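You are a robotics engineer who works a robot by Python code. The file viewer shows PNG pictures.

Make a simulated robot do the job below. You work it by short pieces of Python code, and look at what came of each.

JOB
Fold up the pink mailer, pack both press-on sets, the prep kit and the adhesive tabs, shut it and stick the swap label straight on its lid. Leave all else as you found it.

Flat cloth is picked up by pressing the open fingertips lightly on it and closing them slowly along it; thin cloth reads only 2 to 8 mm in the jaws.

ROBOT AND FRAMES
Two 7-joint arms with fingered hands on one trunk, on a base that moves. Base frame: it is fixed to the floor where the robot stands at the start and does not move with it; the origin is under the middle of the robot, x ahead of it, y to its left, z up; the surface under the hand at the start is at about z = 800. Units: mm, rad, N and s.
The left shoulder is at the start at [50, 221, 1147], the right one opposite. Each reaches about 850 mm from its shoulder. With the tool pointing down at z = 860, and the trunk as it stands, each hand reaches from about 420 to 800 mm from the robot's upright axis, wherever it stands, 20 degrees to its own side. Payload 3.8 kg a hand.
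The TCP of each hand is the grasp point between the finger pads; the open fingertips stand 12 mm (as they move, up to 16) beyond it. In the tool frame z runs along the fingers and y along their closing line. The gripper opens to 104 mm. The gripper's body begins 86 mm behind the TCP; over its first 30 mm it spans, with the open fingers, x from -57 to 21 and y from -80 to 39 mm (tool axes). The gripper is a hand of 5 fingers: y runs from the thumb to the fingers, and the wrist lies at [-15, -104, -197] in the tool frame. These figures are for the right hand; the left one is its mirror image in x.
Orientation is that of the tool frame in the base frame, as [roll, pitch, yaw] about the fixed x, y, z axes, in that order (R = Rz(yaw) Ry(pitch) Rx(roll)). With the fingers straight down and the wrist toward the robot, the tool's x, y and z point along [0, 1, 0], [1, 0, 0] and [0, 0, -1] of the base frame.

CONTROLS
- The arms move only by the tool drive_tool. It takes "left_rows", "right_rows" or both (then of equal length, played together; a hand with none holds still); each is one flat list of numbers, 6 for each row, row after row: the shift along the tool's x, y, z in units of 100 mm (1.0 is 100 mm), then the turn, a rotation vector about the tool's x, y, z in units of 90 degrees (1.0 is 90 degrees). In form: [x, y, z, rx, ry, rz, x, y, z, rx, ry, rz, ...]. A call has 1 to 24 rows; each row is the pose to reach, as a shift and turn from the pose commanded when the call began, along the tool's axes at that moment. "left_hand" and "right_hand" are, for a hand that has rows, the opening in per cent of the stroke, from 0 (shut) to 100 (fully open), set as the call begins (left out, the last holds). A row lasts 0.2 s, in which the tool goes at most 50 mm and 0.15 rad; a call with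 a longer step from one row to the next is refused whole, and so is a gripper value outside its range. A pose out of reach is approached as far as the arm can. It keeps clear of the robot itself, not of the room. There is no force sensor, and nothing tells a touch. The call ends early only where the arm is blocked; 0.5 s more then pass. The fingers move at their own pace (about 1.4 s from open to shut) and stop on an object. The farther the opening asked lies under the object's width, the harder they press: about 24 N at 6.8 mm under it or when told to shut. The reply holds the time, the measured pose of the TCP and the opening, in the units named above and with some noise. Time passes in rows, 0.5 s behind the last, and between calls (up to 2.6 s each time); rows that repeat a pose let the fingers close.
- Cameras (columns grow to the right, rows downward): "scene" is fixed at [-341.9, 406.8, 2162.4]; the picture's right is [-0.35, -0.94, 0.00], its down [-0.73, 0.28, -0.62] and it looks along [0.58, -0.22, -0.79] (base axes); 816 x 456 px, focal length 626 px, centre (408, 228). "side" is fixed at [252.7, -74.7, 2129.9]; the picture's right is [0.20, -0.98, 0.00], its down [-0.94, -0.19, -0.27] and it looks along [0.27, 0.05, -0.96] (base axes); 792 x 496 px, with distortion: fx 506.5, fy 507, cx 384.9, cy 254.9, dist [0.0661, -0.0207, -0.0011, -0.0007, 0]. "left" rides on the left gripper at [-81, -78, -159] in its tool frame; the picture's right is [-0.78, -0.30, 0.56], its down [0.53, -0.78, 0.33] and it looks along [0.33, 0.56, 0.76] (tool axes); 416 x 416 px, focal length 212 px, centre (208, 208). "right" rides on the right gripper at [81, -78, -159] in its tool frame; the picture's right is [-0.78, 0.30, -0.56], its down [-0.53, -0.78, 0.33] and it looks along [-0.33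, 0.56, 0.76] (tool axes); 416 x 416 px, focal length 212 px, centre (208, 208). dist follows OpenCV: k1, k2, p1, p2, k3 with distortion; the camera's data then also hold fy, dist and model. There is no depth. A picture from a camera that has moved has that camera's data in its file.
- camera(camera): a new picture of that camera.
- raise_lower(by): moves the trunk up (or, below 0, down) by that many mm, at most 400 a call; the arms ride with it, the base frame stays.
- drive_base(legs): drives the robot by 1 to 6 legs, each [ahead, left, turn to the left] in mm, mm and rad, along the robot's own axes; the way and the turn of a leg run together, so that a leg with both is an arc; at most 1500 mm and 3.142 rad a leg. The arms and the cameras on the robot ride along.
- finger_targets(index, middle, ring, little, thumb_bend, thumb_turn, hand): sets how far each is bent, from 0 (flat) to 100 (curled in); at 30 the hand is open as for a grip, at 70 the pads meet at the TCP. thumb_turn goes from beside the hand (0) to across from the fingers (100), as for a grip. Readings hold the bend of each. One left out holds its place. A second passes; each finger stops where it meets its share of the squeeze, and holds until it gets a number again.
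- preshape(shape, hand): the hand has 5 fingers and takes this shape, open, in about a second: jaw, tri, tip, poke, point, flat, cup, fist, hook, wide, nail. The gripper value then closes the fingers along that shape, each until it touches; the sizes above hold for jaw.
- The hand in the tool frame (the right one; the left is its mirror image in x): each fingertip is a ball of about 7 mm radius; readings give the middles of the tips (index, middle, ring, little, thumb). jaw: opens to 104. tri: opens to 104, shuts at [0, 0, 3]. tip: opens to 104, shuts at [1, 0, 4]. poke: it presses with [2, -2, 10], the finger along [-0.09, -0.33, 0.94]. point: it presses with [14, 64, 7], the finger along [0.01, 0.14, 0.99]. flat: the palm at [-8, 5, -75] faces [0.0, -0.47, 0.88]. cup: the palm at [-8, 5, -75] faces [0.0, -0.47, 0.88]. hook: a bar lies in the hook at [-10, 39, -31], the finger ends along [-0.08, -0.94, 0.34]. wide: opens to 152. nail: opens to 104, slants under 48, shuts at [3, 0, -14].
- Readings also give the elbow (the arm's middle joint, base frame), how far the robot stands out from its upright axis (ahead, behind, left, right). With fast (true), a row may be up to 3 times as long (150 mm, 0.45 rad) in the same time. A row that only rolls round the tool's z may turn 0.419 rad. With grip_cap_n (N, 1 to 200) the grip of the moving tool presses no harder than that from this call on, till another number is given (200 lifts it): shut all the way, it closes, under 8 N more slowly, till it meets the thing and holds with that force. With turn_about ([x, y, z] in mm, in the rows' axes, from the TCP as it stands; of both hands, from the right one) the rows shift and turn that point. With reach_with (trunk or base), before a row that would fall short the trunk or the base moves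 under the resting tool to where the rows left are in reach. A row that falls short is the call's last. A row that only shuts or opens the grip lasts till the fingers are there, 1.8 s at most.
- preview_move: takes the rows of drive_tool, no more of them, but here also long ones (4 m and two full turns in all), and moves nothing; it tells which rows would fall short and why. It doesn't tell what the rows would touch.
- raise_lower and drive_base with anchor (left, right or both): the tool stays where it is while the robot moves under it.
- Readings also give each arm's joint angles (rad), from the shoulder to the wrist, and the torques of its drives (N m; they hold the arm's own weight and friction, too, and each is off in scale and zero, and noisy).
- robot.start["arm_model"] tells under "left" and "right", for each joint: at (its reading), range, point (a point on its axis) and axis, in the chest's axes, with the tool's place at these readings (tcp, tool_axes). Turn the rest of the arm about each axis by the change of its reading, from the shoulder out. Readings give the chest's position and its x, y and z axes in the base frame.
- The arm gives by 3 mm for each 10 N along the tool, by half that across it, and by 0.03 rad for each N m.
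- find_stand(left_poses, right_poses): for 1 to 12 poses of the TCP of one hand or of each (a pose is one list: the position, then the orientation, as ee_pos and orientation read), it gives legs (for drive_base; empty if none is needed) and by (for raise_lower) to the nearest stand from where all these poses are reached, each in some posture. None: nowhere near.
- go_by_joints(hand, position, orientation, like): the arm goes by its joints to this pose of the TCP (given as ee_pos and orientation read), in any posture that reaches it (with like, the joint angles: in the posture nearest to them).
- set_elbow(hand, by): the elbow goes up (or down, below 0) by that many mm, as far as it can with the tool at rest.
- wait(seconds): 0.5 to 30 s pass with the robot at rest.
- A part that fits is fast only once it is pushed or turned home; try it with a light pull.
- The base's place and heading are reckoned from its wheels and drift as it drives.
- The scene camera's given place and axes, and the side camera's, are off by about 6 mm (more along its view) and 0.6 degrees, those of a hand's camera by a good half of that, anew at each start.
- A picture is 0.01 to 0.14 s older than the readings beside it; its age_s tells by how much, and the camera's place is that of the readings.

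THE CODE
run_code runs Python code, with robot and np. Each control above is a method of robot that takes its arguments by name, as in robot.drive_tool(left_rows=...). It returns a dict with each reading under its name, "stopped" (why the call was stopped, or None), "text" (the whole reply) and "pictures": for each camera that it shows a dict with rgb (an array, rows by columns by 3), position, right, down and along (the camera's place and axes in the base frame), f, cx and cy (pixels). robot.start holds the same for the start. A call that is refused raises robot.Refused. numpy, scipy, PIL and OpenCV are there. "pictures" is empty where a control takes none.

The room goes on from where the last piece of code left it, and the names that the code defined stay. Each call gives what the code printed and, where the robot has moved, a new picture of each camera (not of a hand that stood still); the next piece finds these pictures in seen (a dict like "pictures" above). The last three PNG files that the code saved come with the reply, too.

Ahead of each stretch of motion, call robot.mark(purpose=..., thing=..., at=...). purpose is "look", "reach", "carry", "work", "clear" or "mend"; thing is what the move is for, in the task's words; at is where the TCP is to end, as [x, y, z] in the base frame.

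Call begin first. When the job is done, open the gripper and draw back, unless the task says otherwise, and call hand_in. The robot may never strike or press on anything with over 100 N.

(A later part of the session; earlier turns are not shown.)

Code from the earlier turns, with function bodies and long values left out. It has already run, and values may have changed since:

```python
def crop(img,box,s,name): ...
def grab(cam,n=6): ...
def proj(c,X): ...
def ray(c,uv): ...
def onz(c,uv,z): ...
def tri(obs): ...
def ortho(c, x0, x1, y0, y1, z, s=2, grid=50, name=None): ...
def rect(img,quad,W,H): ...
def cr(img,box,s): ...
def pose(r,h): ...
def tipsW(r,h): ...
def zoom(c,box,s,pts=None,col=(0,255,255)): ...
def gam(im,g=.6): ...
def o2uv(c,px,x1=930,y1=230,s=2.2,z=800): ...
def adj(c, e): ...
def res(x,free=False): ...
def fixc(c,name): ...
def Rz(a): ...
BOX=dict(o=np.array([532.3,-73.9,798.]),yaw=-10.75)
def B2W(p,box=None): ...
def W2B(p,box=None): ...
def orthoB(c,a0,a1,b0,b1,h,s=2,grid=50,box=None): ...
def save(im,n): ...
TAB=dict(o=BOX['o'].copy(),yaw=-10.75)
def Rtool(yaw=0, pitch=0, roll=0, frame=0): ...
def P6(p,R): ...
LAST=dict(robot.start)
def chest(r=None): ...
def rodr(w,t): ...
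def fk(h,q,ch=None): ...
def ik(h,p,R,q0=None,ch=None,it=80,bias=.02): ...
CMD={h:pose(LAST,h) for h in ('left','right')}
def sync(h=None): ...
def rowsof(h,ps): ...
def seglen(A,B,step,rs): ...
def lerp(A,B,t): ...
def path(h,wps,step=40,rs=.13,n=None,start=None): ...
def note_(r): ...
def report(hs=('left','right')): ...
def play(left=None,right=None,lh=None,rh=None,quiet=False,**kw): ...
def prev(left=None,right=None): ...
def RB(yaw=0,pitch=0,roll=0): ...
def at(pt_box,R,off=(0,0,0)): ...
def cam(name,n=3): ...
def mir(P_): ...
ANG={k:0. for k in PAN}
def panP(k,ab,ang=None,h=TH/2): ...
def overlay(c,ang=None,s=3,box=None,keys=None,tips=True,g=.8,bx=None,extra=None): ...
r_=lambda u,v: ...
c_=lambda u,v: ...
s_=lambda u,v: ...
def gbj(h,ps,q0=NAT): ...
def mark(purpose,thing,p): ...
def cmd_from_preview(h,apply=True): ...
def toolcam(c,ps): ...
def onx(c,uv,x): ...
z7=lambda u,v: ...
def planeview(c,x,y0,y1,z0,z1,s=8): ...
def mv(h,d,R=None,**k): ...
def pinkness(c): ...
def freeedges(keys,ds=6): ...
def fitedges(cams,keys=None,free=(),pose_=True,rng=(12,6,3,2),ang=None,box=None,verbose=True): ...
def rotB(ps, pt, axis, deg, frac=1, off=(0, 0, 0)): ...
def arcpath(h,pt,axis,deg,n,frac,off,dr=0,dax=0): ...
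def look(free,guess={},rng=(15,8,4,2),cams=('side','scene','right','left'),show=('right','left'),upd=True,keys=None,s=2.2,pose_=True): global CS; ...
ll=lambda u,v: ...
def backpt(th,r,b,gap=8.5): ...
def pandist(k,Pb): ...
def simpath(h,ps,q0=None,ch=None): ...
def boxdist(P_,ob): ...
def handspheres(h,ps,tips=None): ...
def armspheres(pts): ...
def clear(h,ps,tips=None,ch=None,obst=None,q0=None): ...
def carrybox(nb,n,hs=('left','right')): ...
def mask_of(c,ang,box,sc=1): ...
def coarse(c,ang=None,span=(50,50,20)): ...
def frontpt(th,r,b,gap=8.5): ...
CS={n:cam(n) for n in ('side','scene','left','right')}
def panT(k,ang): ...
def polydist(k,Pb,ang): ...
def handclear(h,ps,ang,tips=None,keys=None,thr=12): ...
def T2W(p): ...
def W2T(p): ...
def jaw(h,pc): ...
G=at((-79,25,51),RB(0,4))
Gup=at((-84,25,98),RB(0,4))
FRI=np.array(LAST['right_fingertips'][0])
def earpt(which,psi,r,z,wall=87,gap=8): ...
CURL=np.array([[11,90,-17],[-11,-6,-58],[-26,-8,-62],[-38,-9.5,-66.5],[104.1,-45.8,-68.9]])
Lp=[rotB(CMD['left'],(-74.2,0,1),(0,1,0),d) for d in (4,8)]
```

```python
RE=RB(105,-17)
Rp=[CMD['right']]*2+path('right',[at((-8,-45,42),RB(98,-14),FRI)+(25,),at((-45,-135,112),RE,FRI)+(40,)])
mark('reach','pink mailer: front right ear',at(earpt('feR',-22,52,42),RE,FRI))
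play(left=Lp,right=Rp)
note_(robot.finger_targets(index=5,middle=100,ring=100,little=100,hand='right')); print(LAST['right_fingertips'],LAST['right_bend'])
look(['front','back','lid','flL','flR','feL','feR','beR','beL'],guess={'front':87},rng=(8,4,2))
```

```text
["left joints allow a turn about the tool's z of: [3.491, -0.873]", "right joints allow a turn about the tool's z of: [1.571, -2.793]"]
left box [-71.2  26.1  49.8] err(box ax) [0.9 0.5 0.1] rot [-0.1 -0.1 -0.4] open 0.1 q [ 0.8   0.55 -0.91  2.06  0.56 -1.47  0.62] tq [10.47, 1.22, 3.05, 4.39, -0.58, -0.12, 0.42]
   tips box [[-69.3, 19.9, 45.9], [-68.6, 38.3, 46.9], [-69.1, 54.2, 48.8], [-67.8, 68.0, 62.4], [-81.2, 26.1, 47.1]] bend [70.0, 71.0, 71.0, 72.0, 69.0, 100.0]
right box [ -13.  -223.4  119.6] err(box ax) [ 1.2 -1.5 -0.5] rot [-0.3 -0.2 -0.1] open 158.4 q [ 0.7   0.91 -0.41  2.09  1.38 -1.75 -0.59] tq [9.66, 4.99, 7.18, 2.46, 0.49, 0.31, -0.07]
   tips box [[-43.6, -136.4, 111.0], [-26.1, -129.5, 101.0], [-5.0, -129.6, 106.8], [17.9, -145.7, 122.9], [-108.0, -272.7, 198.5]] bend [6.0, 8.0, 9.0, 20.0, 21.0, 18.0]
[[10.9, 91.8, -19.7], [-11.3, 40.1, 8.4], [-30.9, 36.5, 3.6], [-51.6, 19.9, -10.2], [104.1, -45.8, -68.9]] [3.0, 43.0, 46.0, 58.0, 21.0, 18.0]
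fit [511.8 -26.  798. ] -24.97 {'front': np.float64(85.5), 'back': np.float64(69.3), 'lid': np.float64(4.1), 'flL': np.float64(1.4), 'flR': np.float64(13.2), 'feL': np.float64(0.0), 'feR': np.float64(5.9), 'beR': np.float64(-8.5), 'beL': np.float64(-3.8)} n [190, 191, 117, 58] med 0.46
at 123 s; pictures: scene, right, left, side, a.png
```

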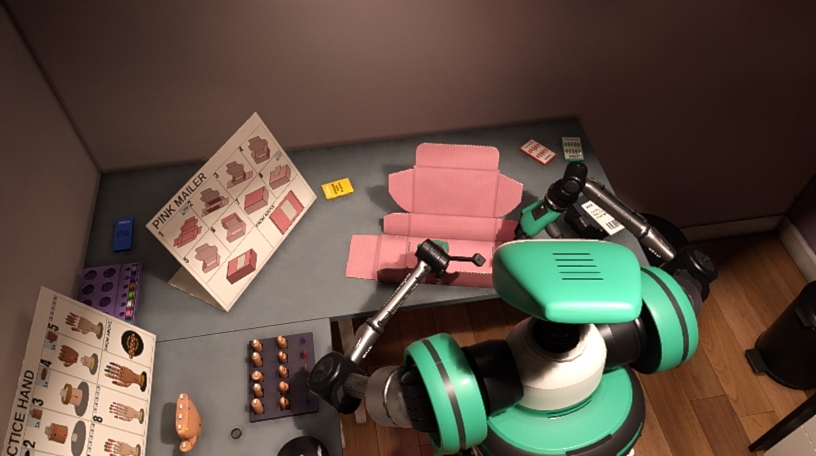

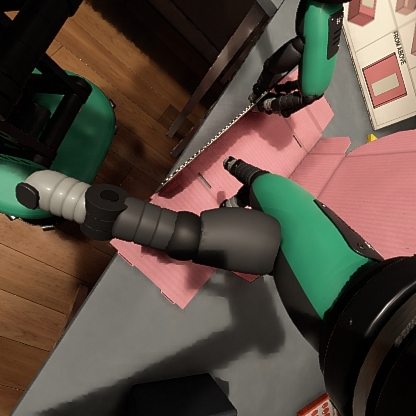

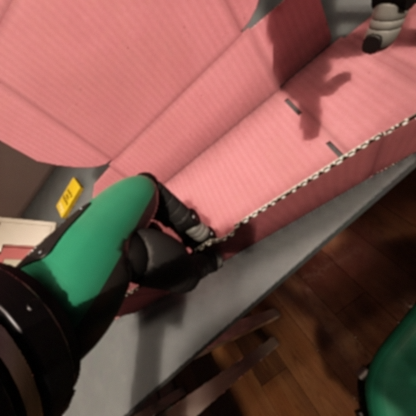

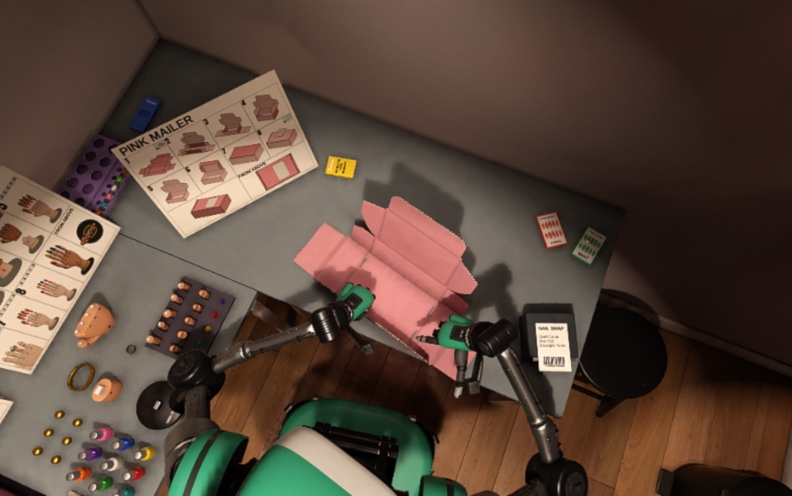

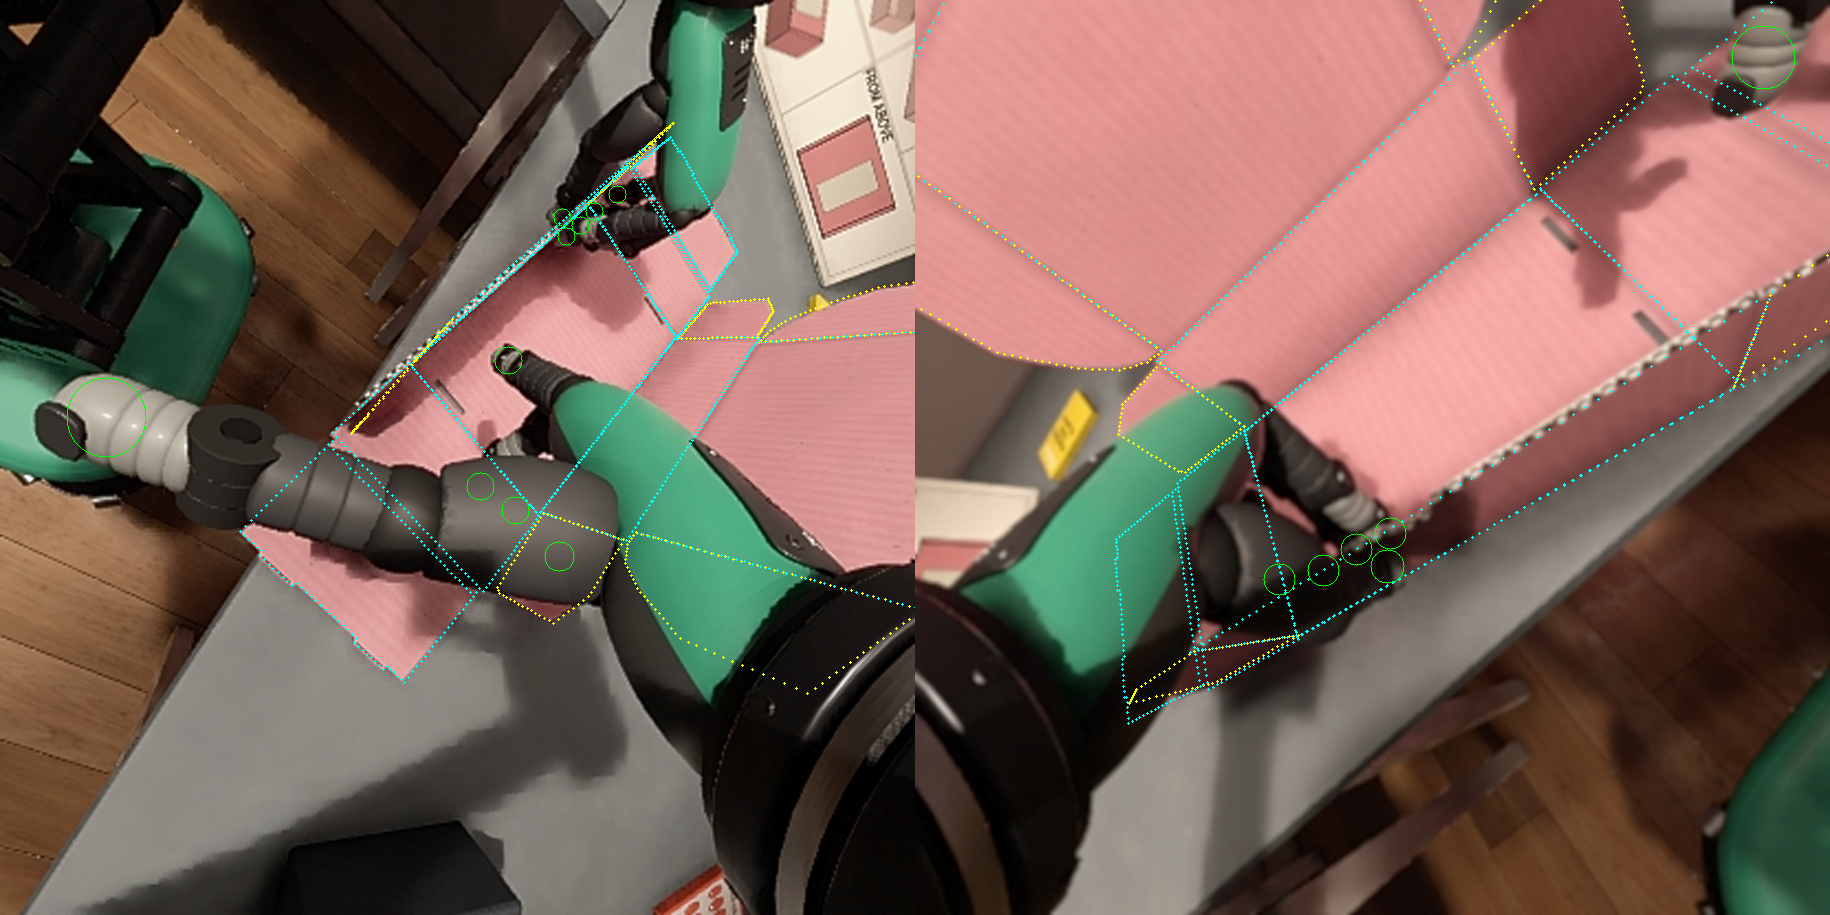

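```python
ANG['feR']=0
FRI=np.array([10.7,90.5,-18.])
RE=RB(105,-17)
Rp=path('right',[at((-108,-168,96),RE,FRI)+(40,),at(earpt('feR',-20,52,44),RE,FRI)+(28,)]+[at(earpt('feR',p_,52,42),RB(105-10*p_/150,-17),FRI)+(14,) for p_ in range(0,151,15)])
print(len(Rp))
mark('work','pink mailer: fold the front right ear in',Rp[-1])
play(right=Rp); report(['left']); print(LAST['right_fingertips'])
look(['front','back','lid','flL','flR','feL','feR','beR','beL'],guess={'feR':140},rng=(12,6,3,2))
save(overlay(CS['side'],s=4,box=(270,170,520,400)),'b.png')
```

```text
15
["right joints allow a turn about the tool's z of: [1.396, -2.967]"]
right box [ -23.8 -165.    50.8] err(box ax) [ 0.9  0.  -0.4] rot [-0.2 -0.1  0.2] open 161.7 q [ 0.65  0.76 -0.56  2.04  1.12 -1.63 -0.42] tq [9.16, 4.18, 7.4, 3.61, 0.36, 0.47, -0.08]
   tips box [[-41.3, -66.0, 45.9], [-14.3, -160.9, 104.7], [-0.1, -164.4, 107.8], [15.9, -167.3, 104.9], [-125.5, -197.8, 129.9]] bend [0.0, 97.0, 95.0, 92.0, 9.0, 13.0]
left box [-72.4  28.7  50.2] err(box ax) [0.  0.4 0.5] rot [-0.2 -0.3  0.3] open 0.1 q [ 0.8   0.55 -0.91  2.06  0.56 -1.47  0.63] tq [9.51, 1.09, 2.21, 5.03, 0.01, 0.24, 0.17]
   tips box [[-67.3, 23.0, 44.8], [-71.5, 38.9, 48.1], [-70.8, 55.8, 51.7], [-69.4, 70.6, 62.8], [-80.8, 25.9, 47.8]] bend [67.0, 72.0, 72.0, 72.0, 69.0, 100.0]
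[[8.4, 97.1, -24.9], [-9.9, -12.8, -52.4], [-23.8, -18.3, -54.0], [-39.4, -21.6, -49.9], [104.1, -45.8, -68.9]]
fit [512.7 -34.1 798. ] -26.58 {'front': np.float64(83.2), 'back': np.float64(63.8), 'lid': np.float64(13.8), 'flL': np.float64(1.4), 'flR': np.float64(14.5), 'feL': np.float64(-10.6), 'feR': np.float64(153.3), 'beR': np.float64(-42.0), 'beL': np.float64(7.3)} n [16, 23, 13, 10] med 0.28
at 126 s; pictures: scene, right, side, a.png, b.png
```

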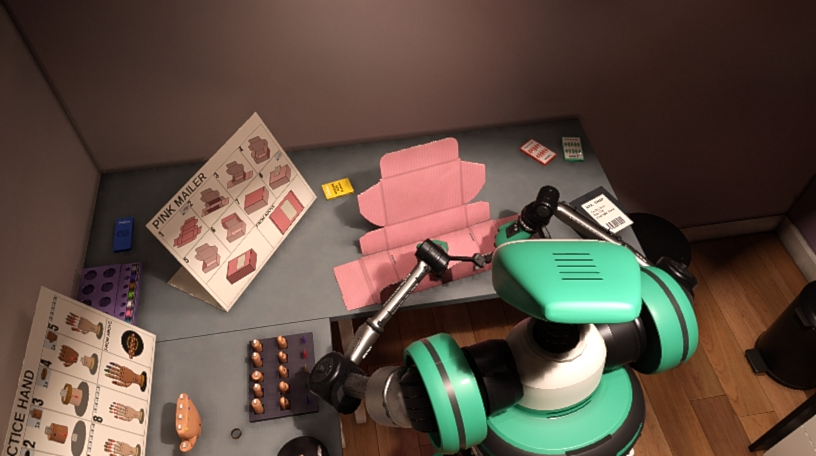

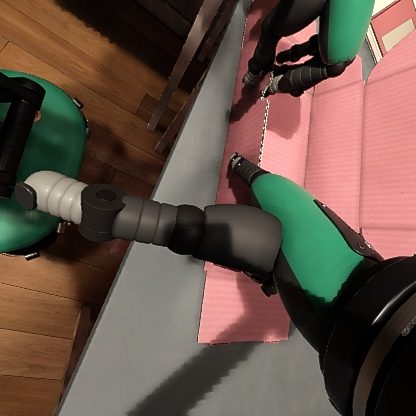

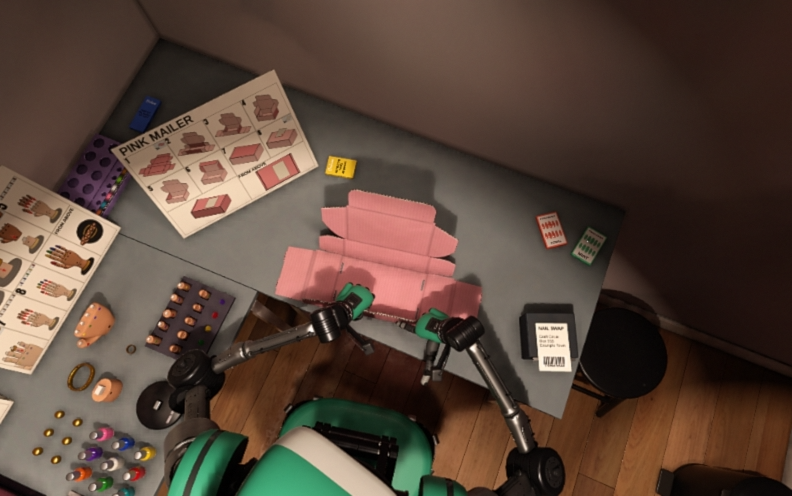

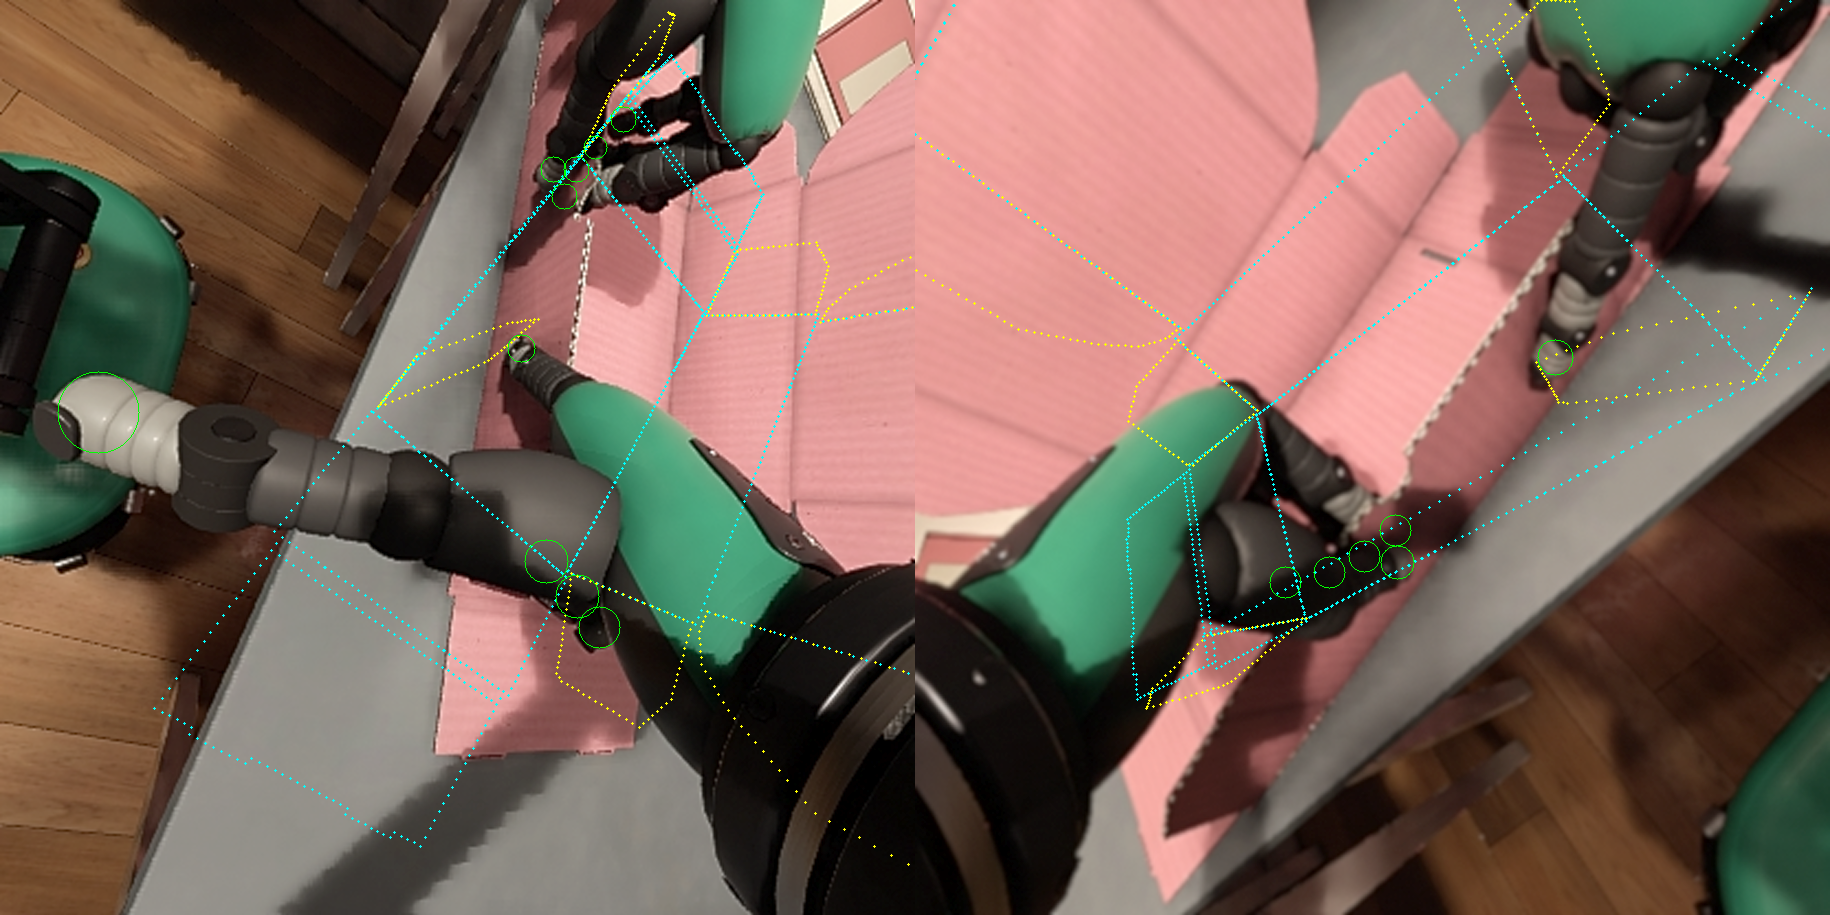

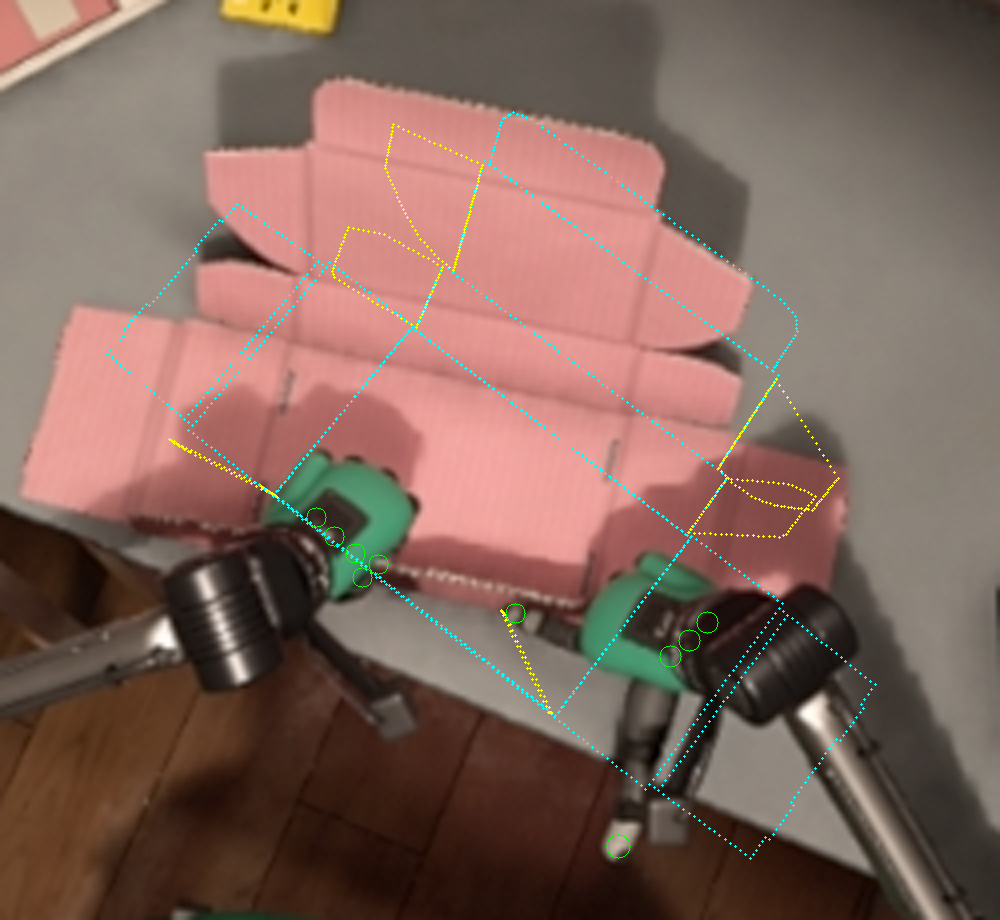

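```python
ANG.update(front=92,back=68,lid=6,flL=2,flR=11,feL=0,feR=3,beR=-6,beL=-4)
BOX.update(o=np.array([540.,35.,798.]),yaw=0.)
coarse(CS['side'],span=(50,50,10))
nb,na=fitedges(list(CS.values()),free=['front','back','lid','flL','flR','feL','feR','beR','beL'],rng=(12,6,3,2))
BOX.update(nb); ANG.update(na); print('table',W2T(BOX['o']).round(1),BOX['yaw']-TAB['yaw'])
save(np.hstack([overlay(CS[c],s=2.2) for c in ('right','left')]),'a.png')
save(overlay(CS['side'],s=4,box=(260,170,520,400)),'b.png')
report()
```

```text
coarse [528.7   0.7  -1. ]
fit [529.5   2.3 798. ] -0.97 {'front': np.float64(90.9), 'back': np.float64(66.7), 'lid': np.float64(7.0), 'flL': np.float64(-0.1), 'flR': np.float64(16.8), 'feL': np.float64(-7.2), 'feR': np.float64(-2.8), 'beR': np.float64(-3.2), 'beL': np.float64(-7.2)} n [197, 199, 53, 90] med 0.39
table [-17.   74.3   0. ] 9.781490791344181
left box [-71.6  27.1  50.2] err(box ax) [0.2 0.4 0.5] rot [-0.2 -0.3  0.3] open 0.1 q [ 0.8   0.55 -0.91  2.06  0.56 -1.47  0.63] tq [9.51, 1.09, 2.21, 5.03, 0.01, 0.24, 0.17]
   tips box [[-69.3, 19.8, 44.8], [-66.7, 36.1, 48.1], [-59.2, 51.2, 51.7], [-51.9, 64.2, 62.8], [-80.4, 27.9, 47.8]] bend [67.0, 72.0, 72.0, 72.0, 69.0, 100.0]
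right box [-106.  -169.6   50.8] err(box ax) [ 0.9 -0.4 -0.4] rot [-0.2 -0.1  0.2] open 161.7 q [ 0.65  0.76 -0.56  2.04  1.12 -1.63 -0.42] tq [9.16, 4.18, 7.4, 3.61, 0.36, 0.47, -0.08]
   tips box [[-81.7, -72.1, 45.9], [-95.7, -169.7, 104.7], [-84.1, -178.7, 107.8], [-70.7, -187.9, 104.9], [-212.3, -158.2, 129.9]] bend [0.0, 97.0, 95.0, 92.0, 9.0, 13.0]
at 126 s; pictures: a.png, b.png
```

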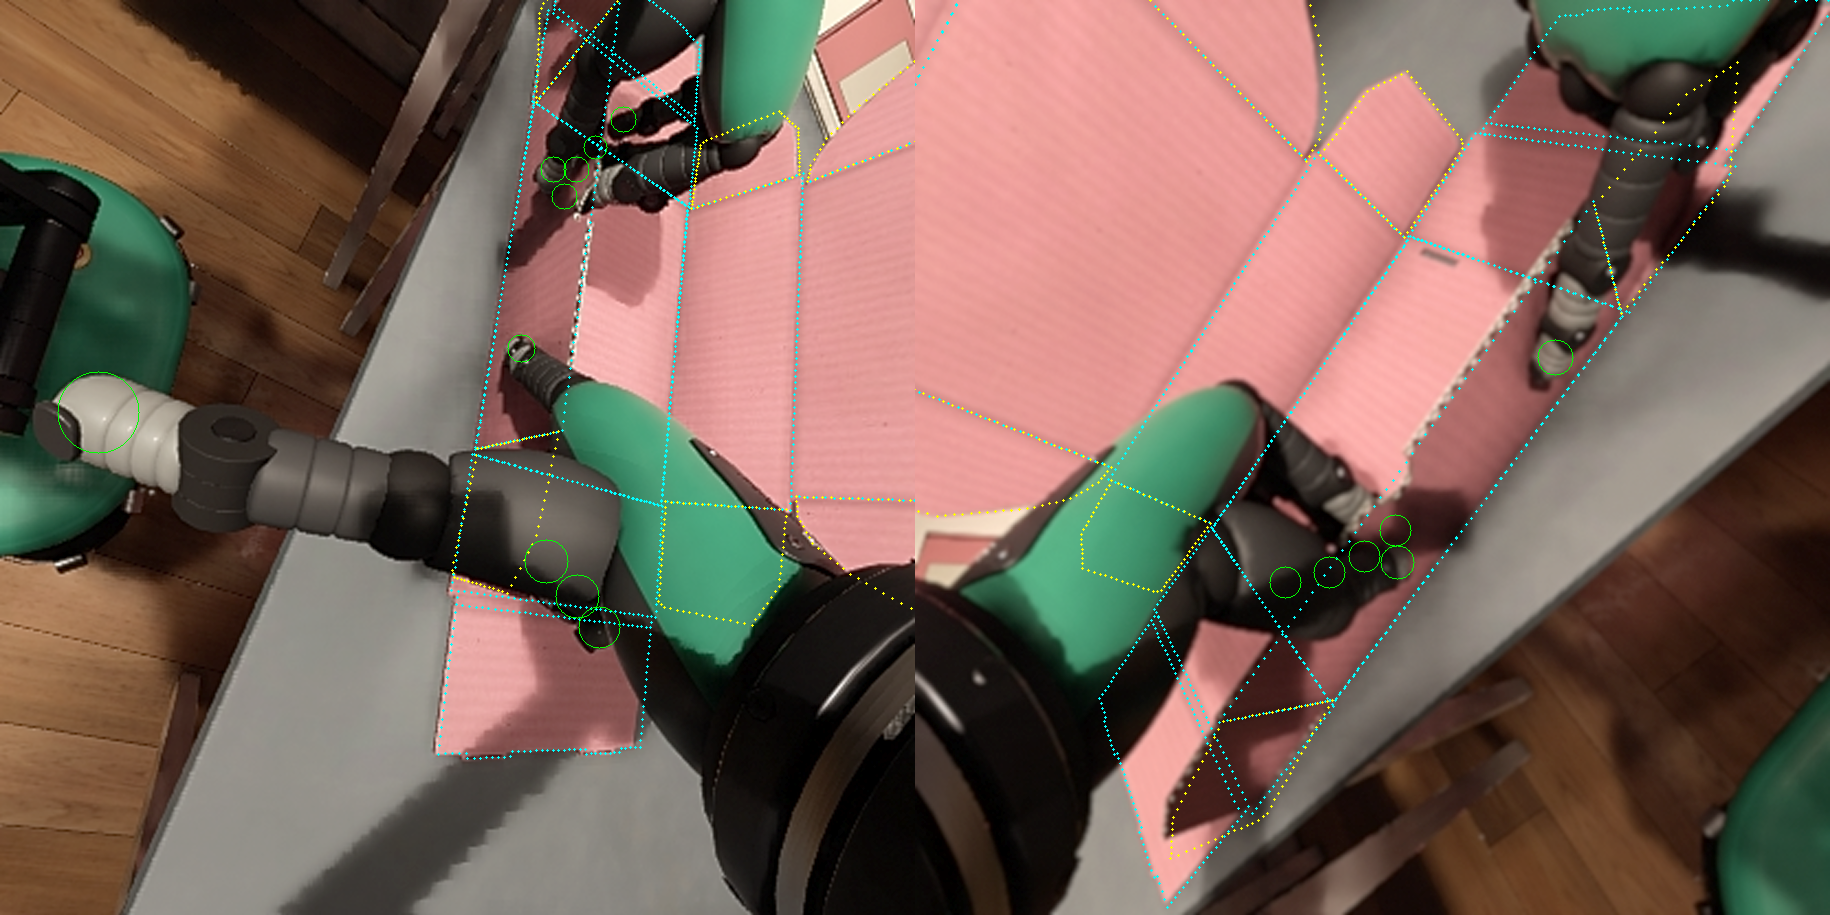

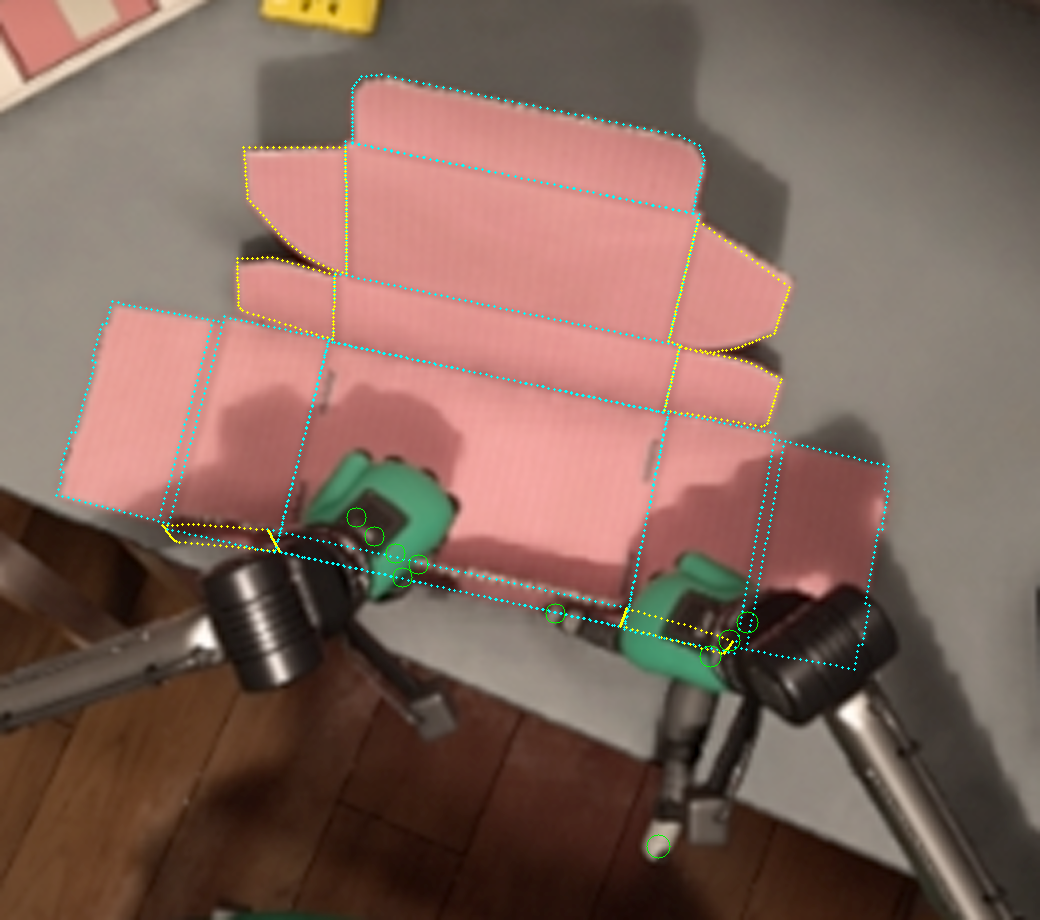

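```python
NB=dict(o=T2W([-98,28,0]),yaw=TAB['yaw']); print(NB)
def inbox(b,f):
    global BOX
    old=dict(BOX); BOX.update(b)
    try: return f()
    finally: BOX.update(old)
Gn=inbox(NB,lambda:at((-73,27,50.5),RB(0,-4)))
Lp=[CMD['left']]*2+path('left',[Gn],step=22,rs=.08)
o=clear('left',Lp); print([x[0][3].round(2) for x in o])
WIDEL=np.array([[-8,82,-11],[11,85,-10],[30,84,-14],[48,70,-25],[0,-84,-13.]])
Hw=inbox(NB,lambda:[at((-72,35,100),RB(-5,-2))+(25,),at((-20,70,125),RB(-50,0))+(40,),at((0,80,70),RB(-85,0))+(40,),at((0,80,-2),RB(-85,0))+(25,)])
L2=path('left',Hw,start=Gn); o2=clear('left',L2,tips=WIDEL,q0=o[-1][0]); print([x[0][3].round(2) for x in o2])
FRI=np.array([10,94,-22.])
S_=inbox(NB,lambda:[at((-108,-168,96),RB(105,-17),FRI),at(earpt('feR',-20,52,35),RB(105,-17),FRI)])
Rp=path('right',[at((-92,-85,108),RB(75,-17),FRI)+(32,),S_[0]+(30,),S_[1]]); o3=clear('right',Rp); print([x[0][3].round(2) for x in o3])
prev(left=Lp,right=Rp)
```

```text
{'o': array([441.24253403, -28.11203333, 798.        ]), 'yaw': -10.75}
left n 6 ikerr 0.0 q [ 0.7   0.49 -1.03  2.29  0.29 -1.76  1.  ] elbow [206. 336. 926.] min elbow z 926 {}
[np.float64(2.06), np.float64(2.06), np.float64(2.13), np.float64(2.19), np.float64(2.24), np.float64(2.29)]
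left n 16 ikerr 0.0 q [ 0.83  0.58 -0.85  1.66  1.38 -1.33 -0.93] elbow [229. 361. 960.] min elbow z 932 {}
[np.float64(2.33), np.float64(2.37), np.float64(2.36), np.float64(2.34), np.float64(2.3), np.float64(2.26), np.float64(2.2), np.float64(2.14), np.float64(2.07), np.float64(2.0), np.float64(1.92), np.float64(1.84), np.float64(1.75), np.float64(1.73), np.float64(1.7), np.float64(1.66)]
right n 9 ikerr 0.0 q [ 0.1   1.16 -0.12  2.26  1.44 -1.51 -0.96] elbow [  75. -487. 1025.] min elbow z 972 {}
[np.float64(2.05), np.float64(2.06), np.float64(2.11), np.float64(2.16), np.float64(2.22), np.float64(2.27), np.float64(2.31), np.float64(2.3), np.float64(2.26)]
every row is in reach
at 126 s; pictures: scene, side
```

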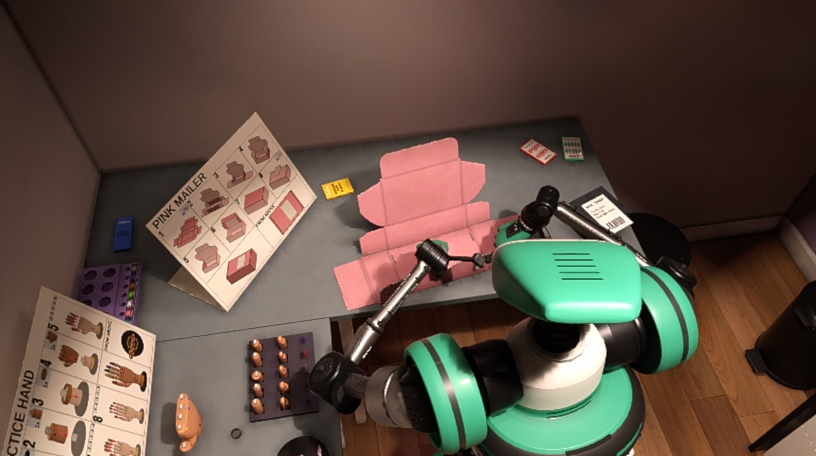

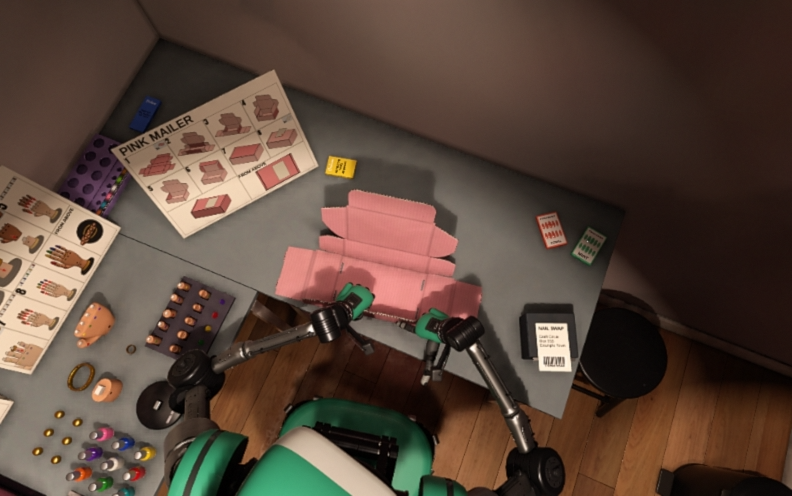

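```python
Gn=inbox(NB,lambda:at((-73,27,51),RB(0,-4)))
Lp=[CMD['left']]*2+path('left',[Gn],step=18,rs=.06)
Rp=path('right',[at((-92,-88,112),RB(75,-17),FRI)+(34,),(S_[0][0]+[0,0,8],S_[0][1],30)])
mark('carry','pink mailer: to the table edge, side walls overhanging',Gn)
play(left=Lp,right=Rp)
BOX.update(NB); CS={c:cam(c) for c in ('side',)}; ANG.update(front=85); coarse(CS['side'],span=(50,50,10))
look(['front','back','lid','flL','flR','feL','feR','beR','beL'],rng=(10,6,3,2))
print('table',W2T(BOX['o']).round(1),BOX['yaw']-TAB['yaw'])
save(overlay(CS['side'],s=4,box=(260,200,520,430),extra=[T2W([(-143,-400,0),(-143,370,0)])]),'b.png')
```

```text
["left joints allow a turn about the tool's z of: [4.189, -0.349]", "right joints allow a turn about the tool's z of: [0.349, -2.793]"]
left box [-154.9    6.7   49.6] err(box ax) [ 0.1 -0.4 -1.4] rot [ 0.1 -0.2 -0.1] open 0.1 q [ 0.69  0.49 -1.03  2.29  0.27 -1.75  1.  ] tq [9.11, -0.38, 3.36, 5.64, -0.54, 0.13, 0.27]
   tips box [[-153.3, -0.1, 44.1], [-148.7, 16.8, 46.0], [-148.7, 33.3, 50.9], [-144.7, 47.4, 62.4], [-163.2, 8.4, 47.2]] bend [69.0, 71.0, 71.0, 72.0, 69.0, 100.0]
right box [-204.6 -274.4  110.5] err(box ax) [-0.6 -0.3  0.1] rot [ 0.1  0.  -0.1] open 161.8 q [ 0.1   1.25  0.06  2.33  1.63 -1.58 -0.89] tq [5.7, 7.96, 6.94, 1.49, 0.54, 0.16, -0.06]
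   tips box [[-221.8, -175.4, 106.1], [-195.7, -263.3, 167.2], [-181.1, -262.7, 173.0], [-164.9, -262.0, 177.9], [-306.2, -307.3, 189.7]] bend [0.0, 100.0, 100.0, 100.0, 9.0, 13.0]
coarse [444.3 -24.   -5.7]
fit [443.9 -23.2 798. ] -5.7 {'front': np.float64(89.0), 'back': np.float64(66.9), 'lid': np.float64(7.6), 'flL': np.float64(0.8), 'flR': np.float64(13.6), 'feL': np.float64(-8.7), 'feR': np.float64(-10.5), 'beR': np.float64(-3.6), 'beL': np.float64(-2.9)} n [211, 189, 88, 76] med 0.41
table [-96.3  33.3   0. ] 5.049563706173815
at 129 s; pictures: scene, right, left, side, a.png, b.png
```

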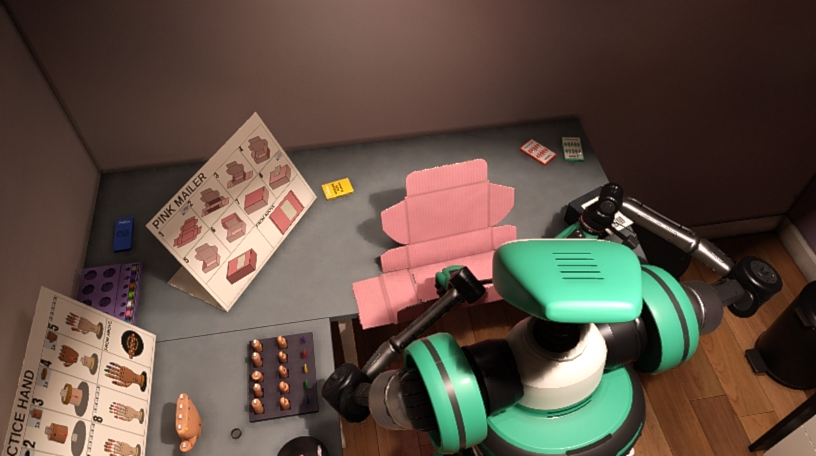

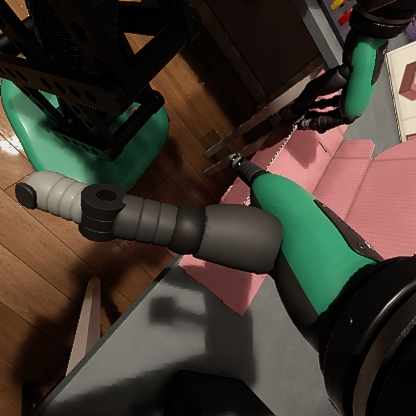

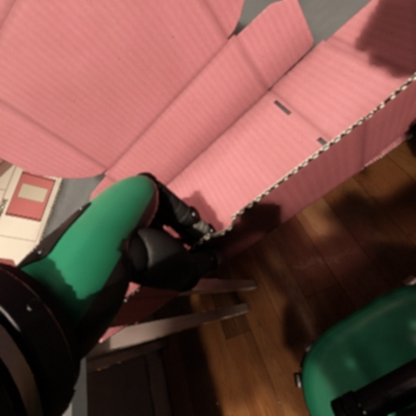

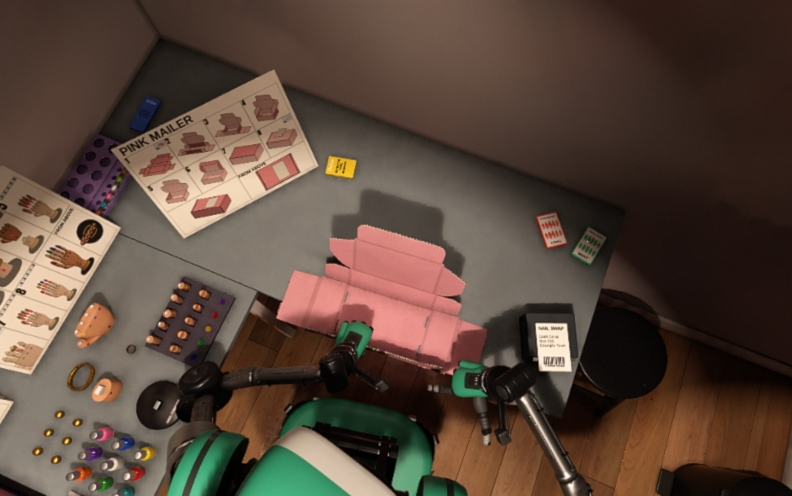

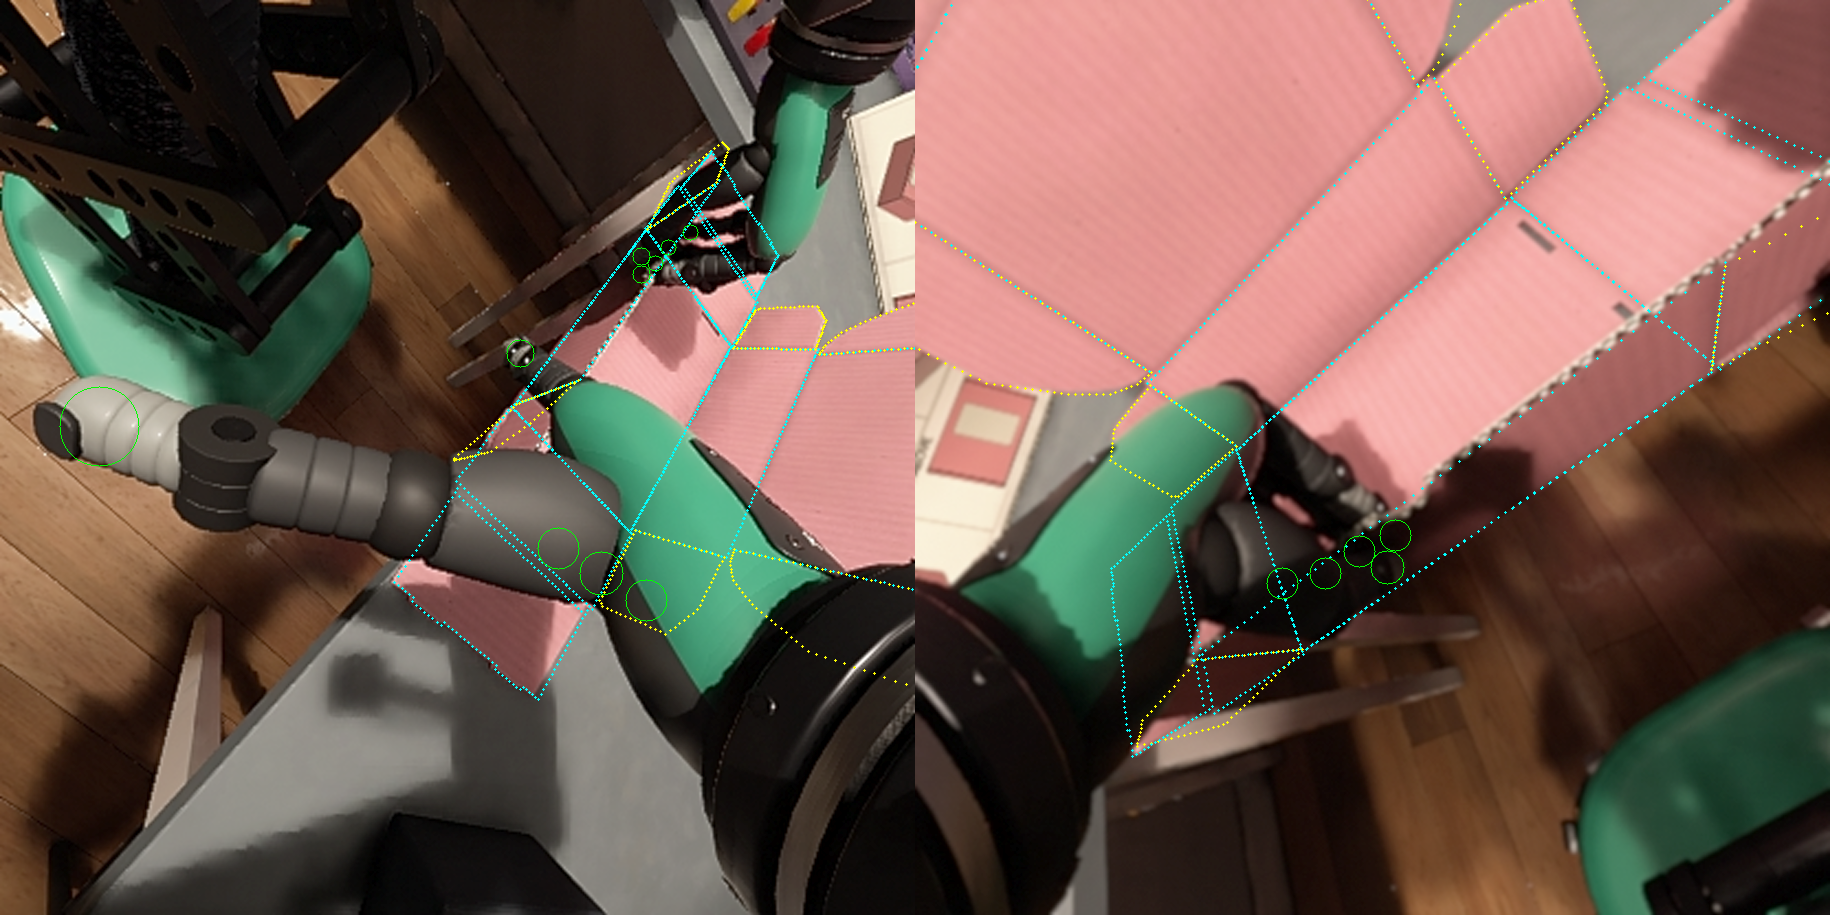

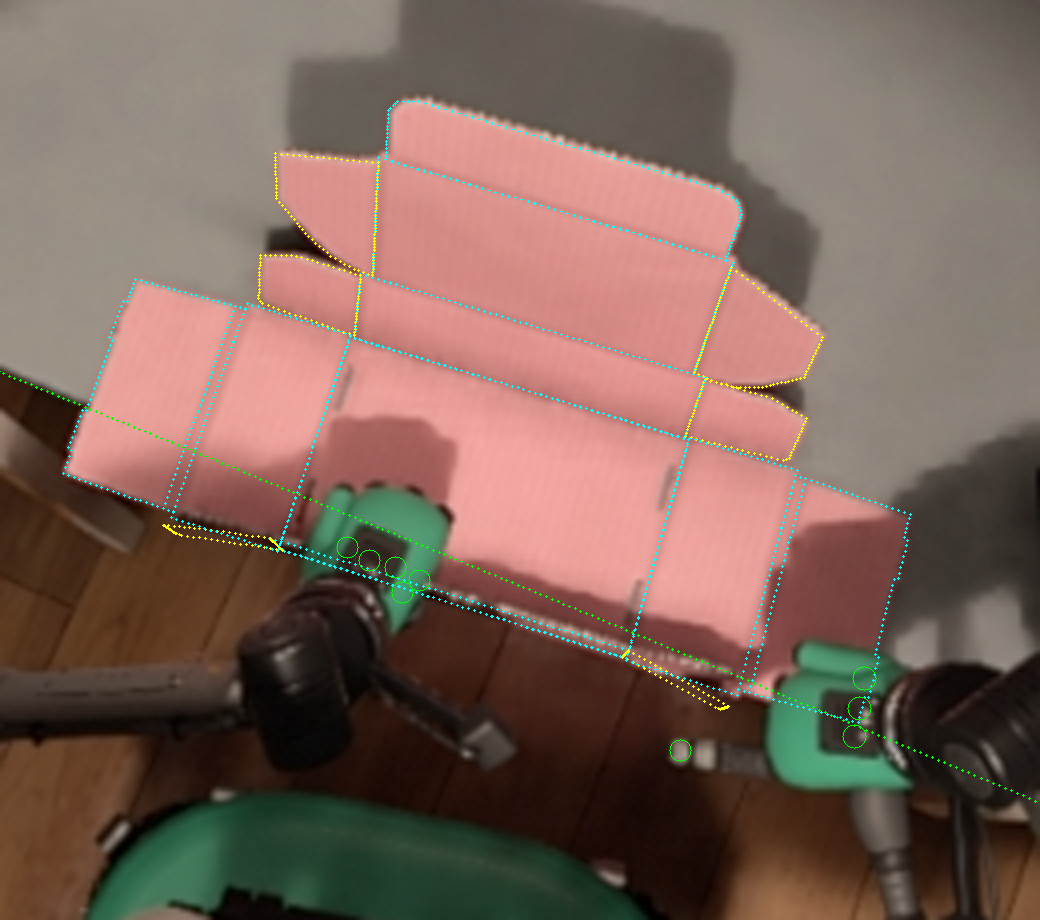

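```python
p,R=CMD['left']; G2=(p+Rz(TAB['yaw'])@np.array([-3,0,0.]),Rz(-6)@R)
mark('carry','pink mailer: square to the table edge',G2)
play(left=path('left',[G2],n=2))
BOX.update(o=T2W([-100,27,0]),yaw=-11.)
look(['front','back','lid','flL','flR','feL','feR','beR','beL'],guess={'feL':-1,'feR':-1},rng=(10,6,3,2))
print('table',W2T(BOX['o']).round(1),BOX['yaw']-TAB['yaw'])
save(overlay(CS['side'],s=4,box=(260,200,520,430),extra=[T2W([(-143,-400,0),(-143,370,0)])]),'b.png')
```

```text
["left joints allow a turn about the tool's z of: [4.189, -0.524]"]
left box [-76.8  28.7  50.8] err(box ax) [-1.3  0.3 -0.2] rot [-0.3 -0.1  0. ] open 0.1 q [ 0.68  0.53 -1.02  2.31  0.33 -1.68  0.92] tq [8.17, 1.23, 2.57, 5.73, -0.56, 0.31, 0.33]
   tips box [[-75.4, 21.9, 45.3], [-70.4, 38.7, 47.2], [-69.8, 56.1, 51.5], [-65.8, 69.3, 63.3], [-85.1, 30.6, 48.4]] bend [69.0, 71.0, 72.0, 72.0, 69.0, 100.0]
fit [435.9 -27.5 798. ] -9.9 {'front': np.float64(89.9), 'back': np.float64(66.5), 'lid': np.float64(7.1), 'flL': np.float64(0.7), 'flR': np.float64(12.8), 'feL': np.float64(-2.6), 'feR': np.float64(4.1), 'beR': np.float64(-3.3), 'beL': np.float64(-4.4)} n [224, 190, 99, 86] med 0.44
table [-103.4   27.6    0. ] 0.8548287947252025
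at 130 s; pictures: scene, left, side, a.png, b.png
```

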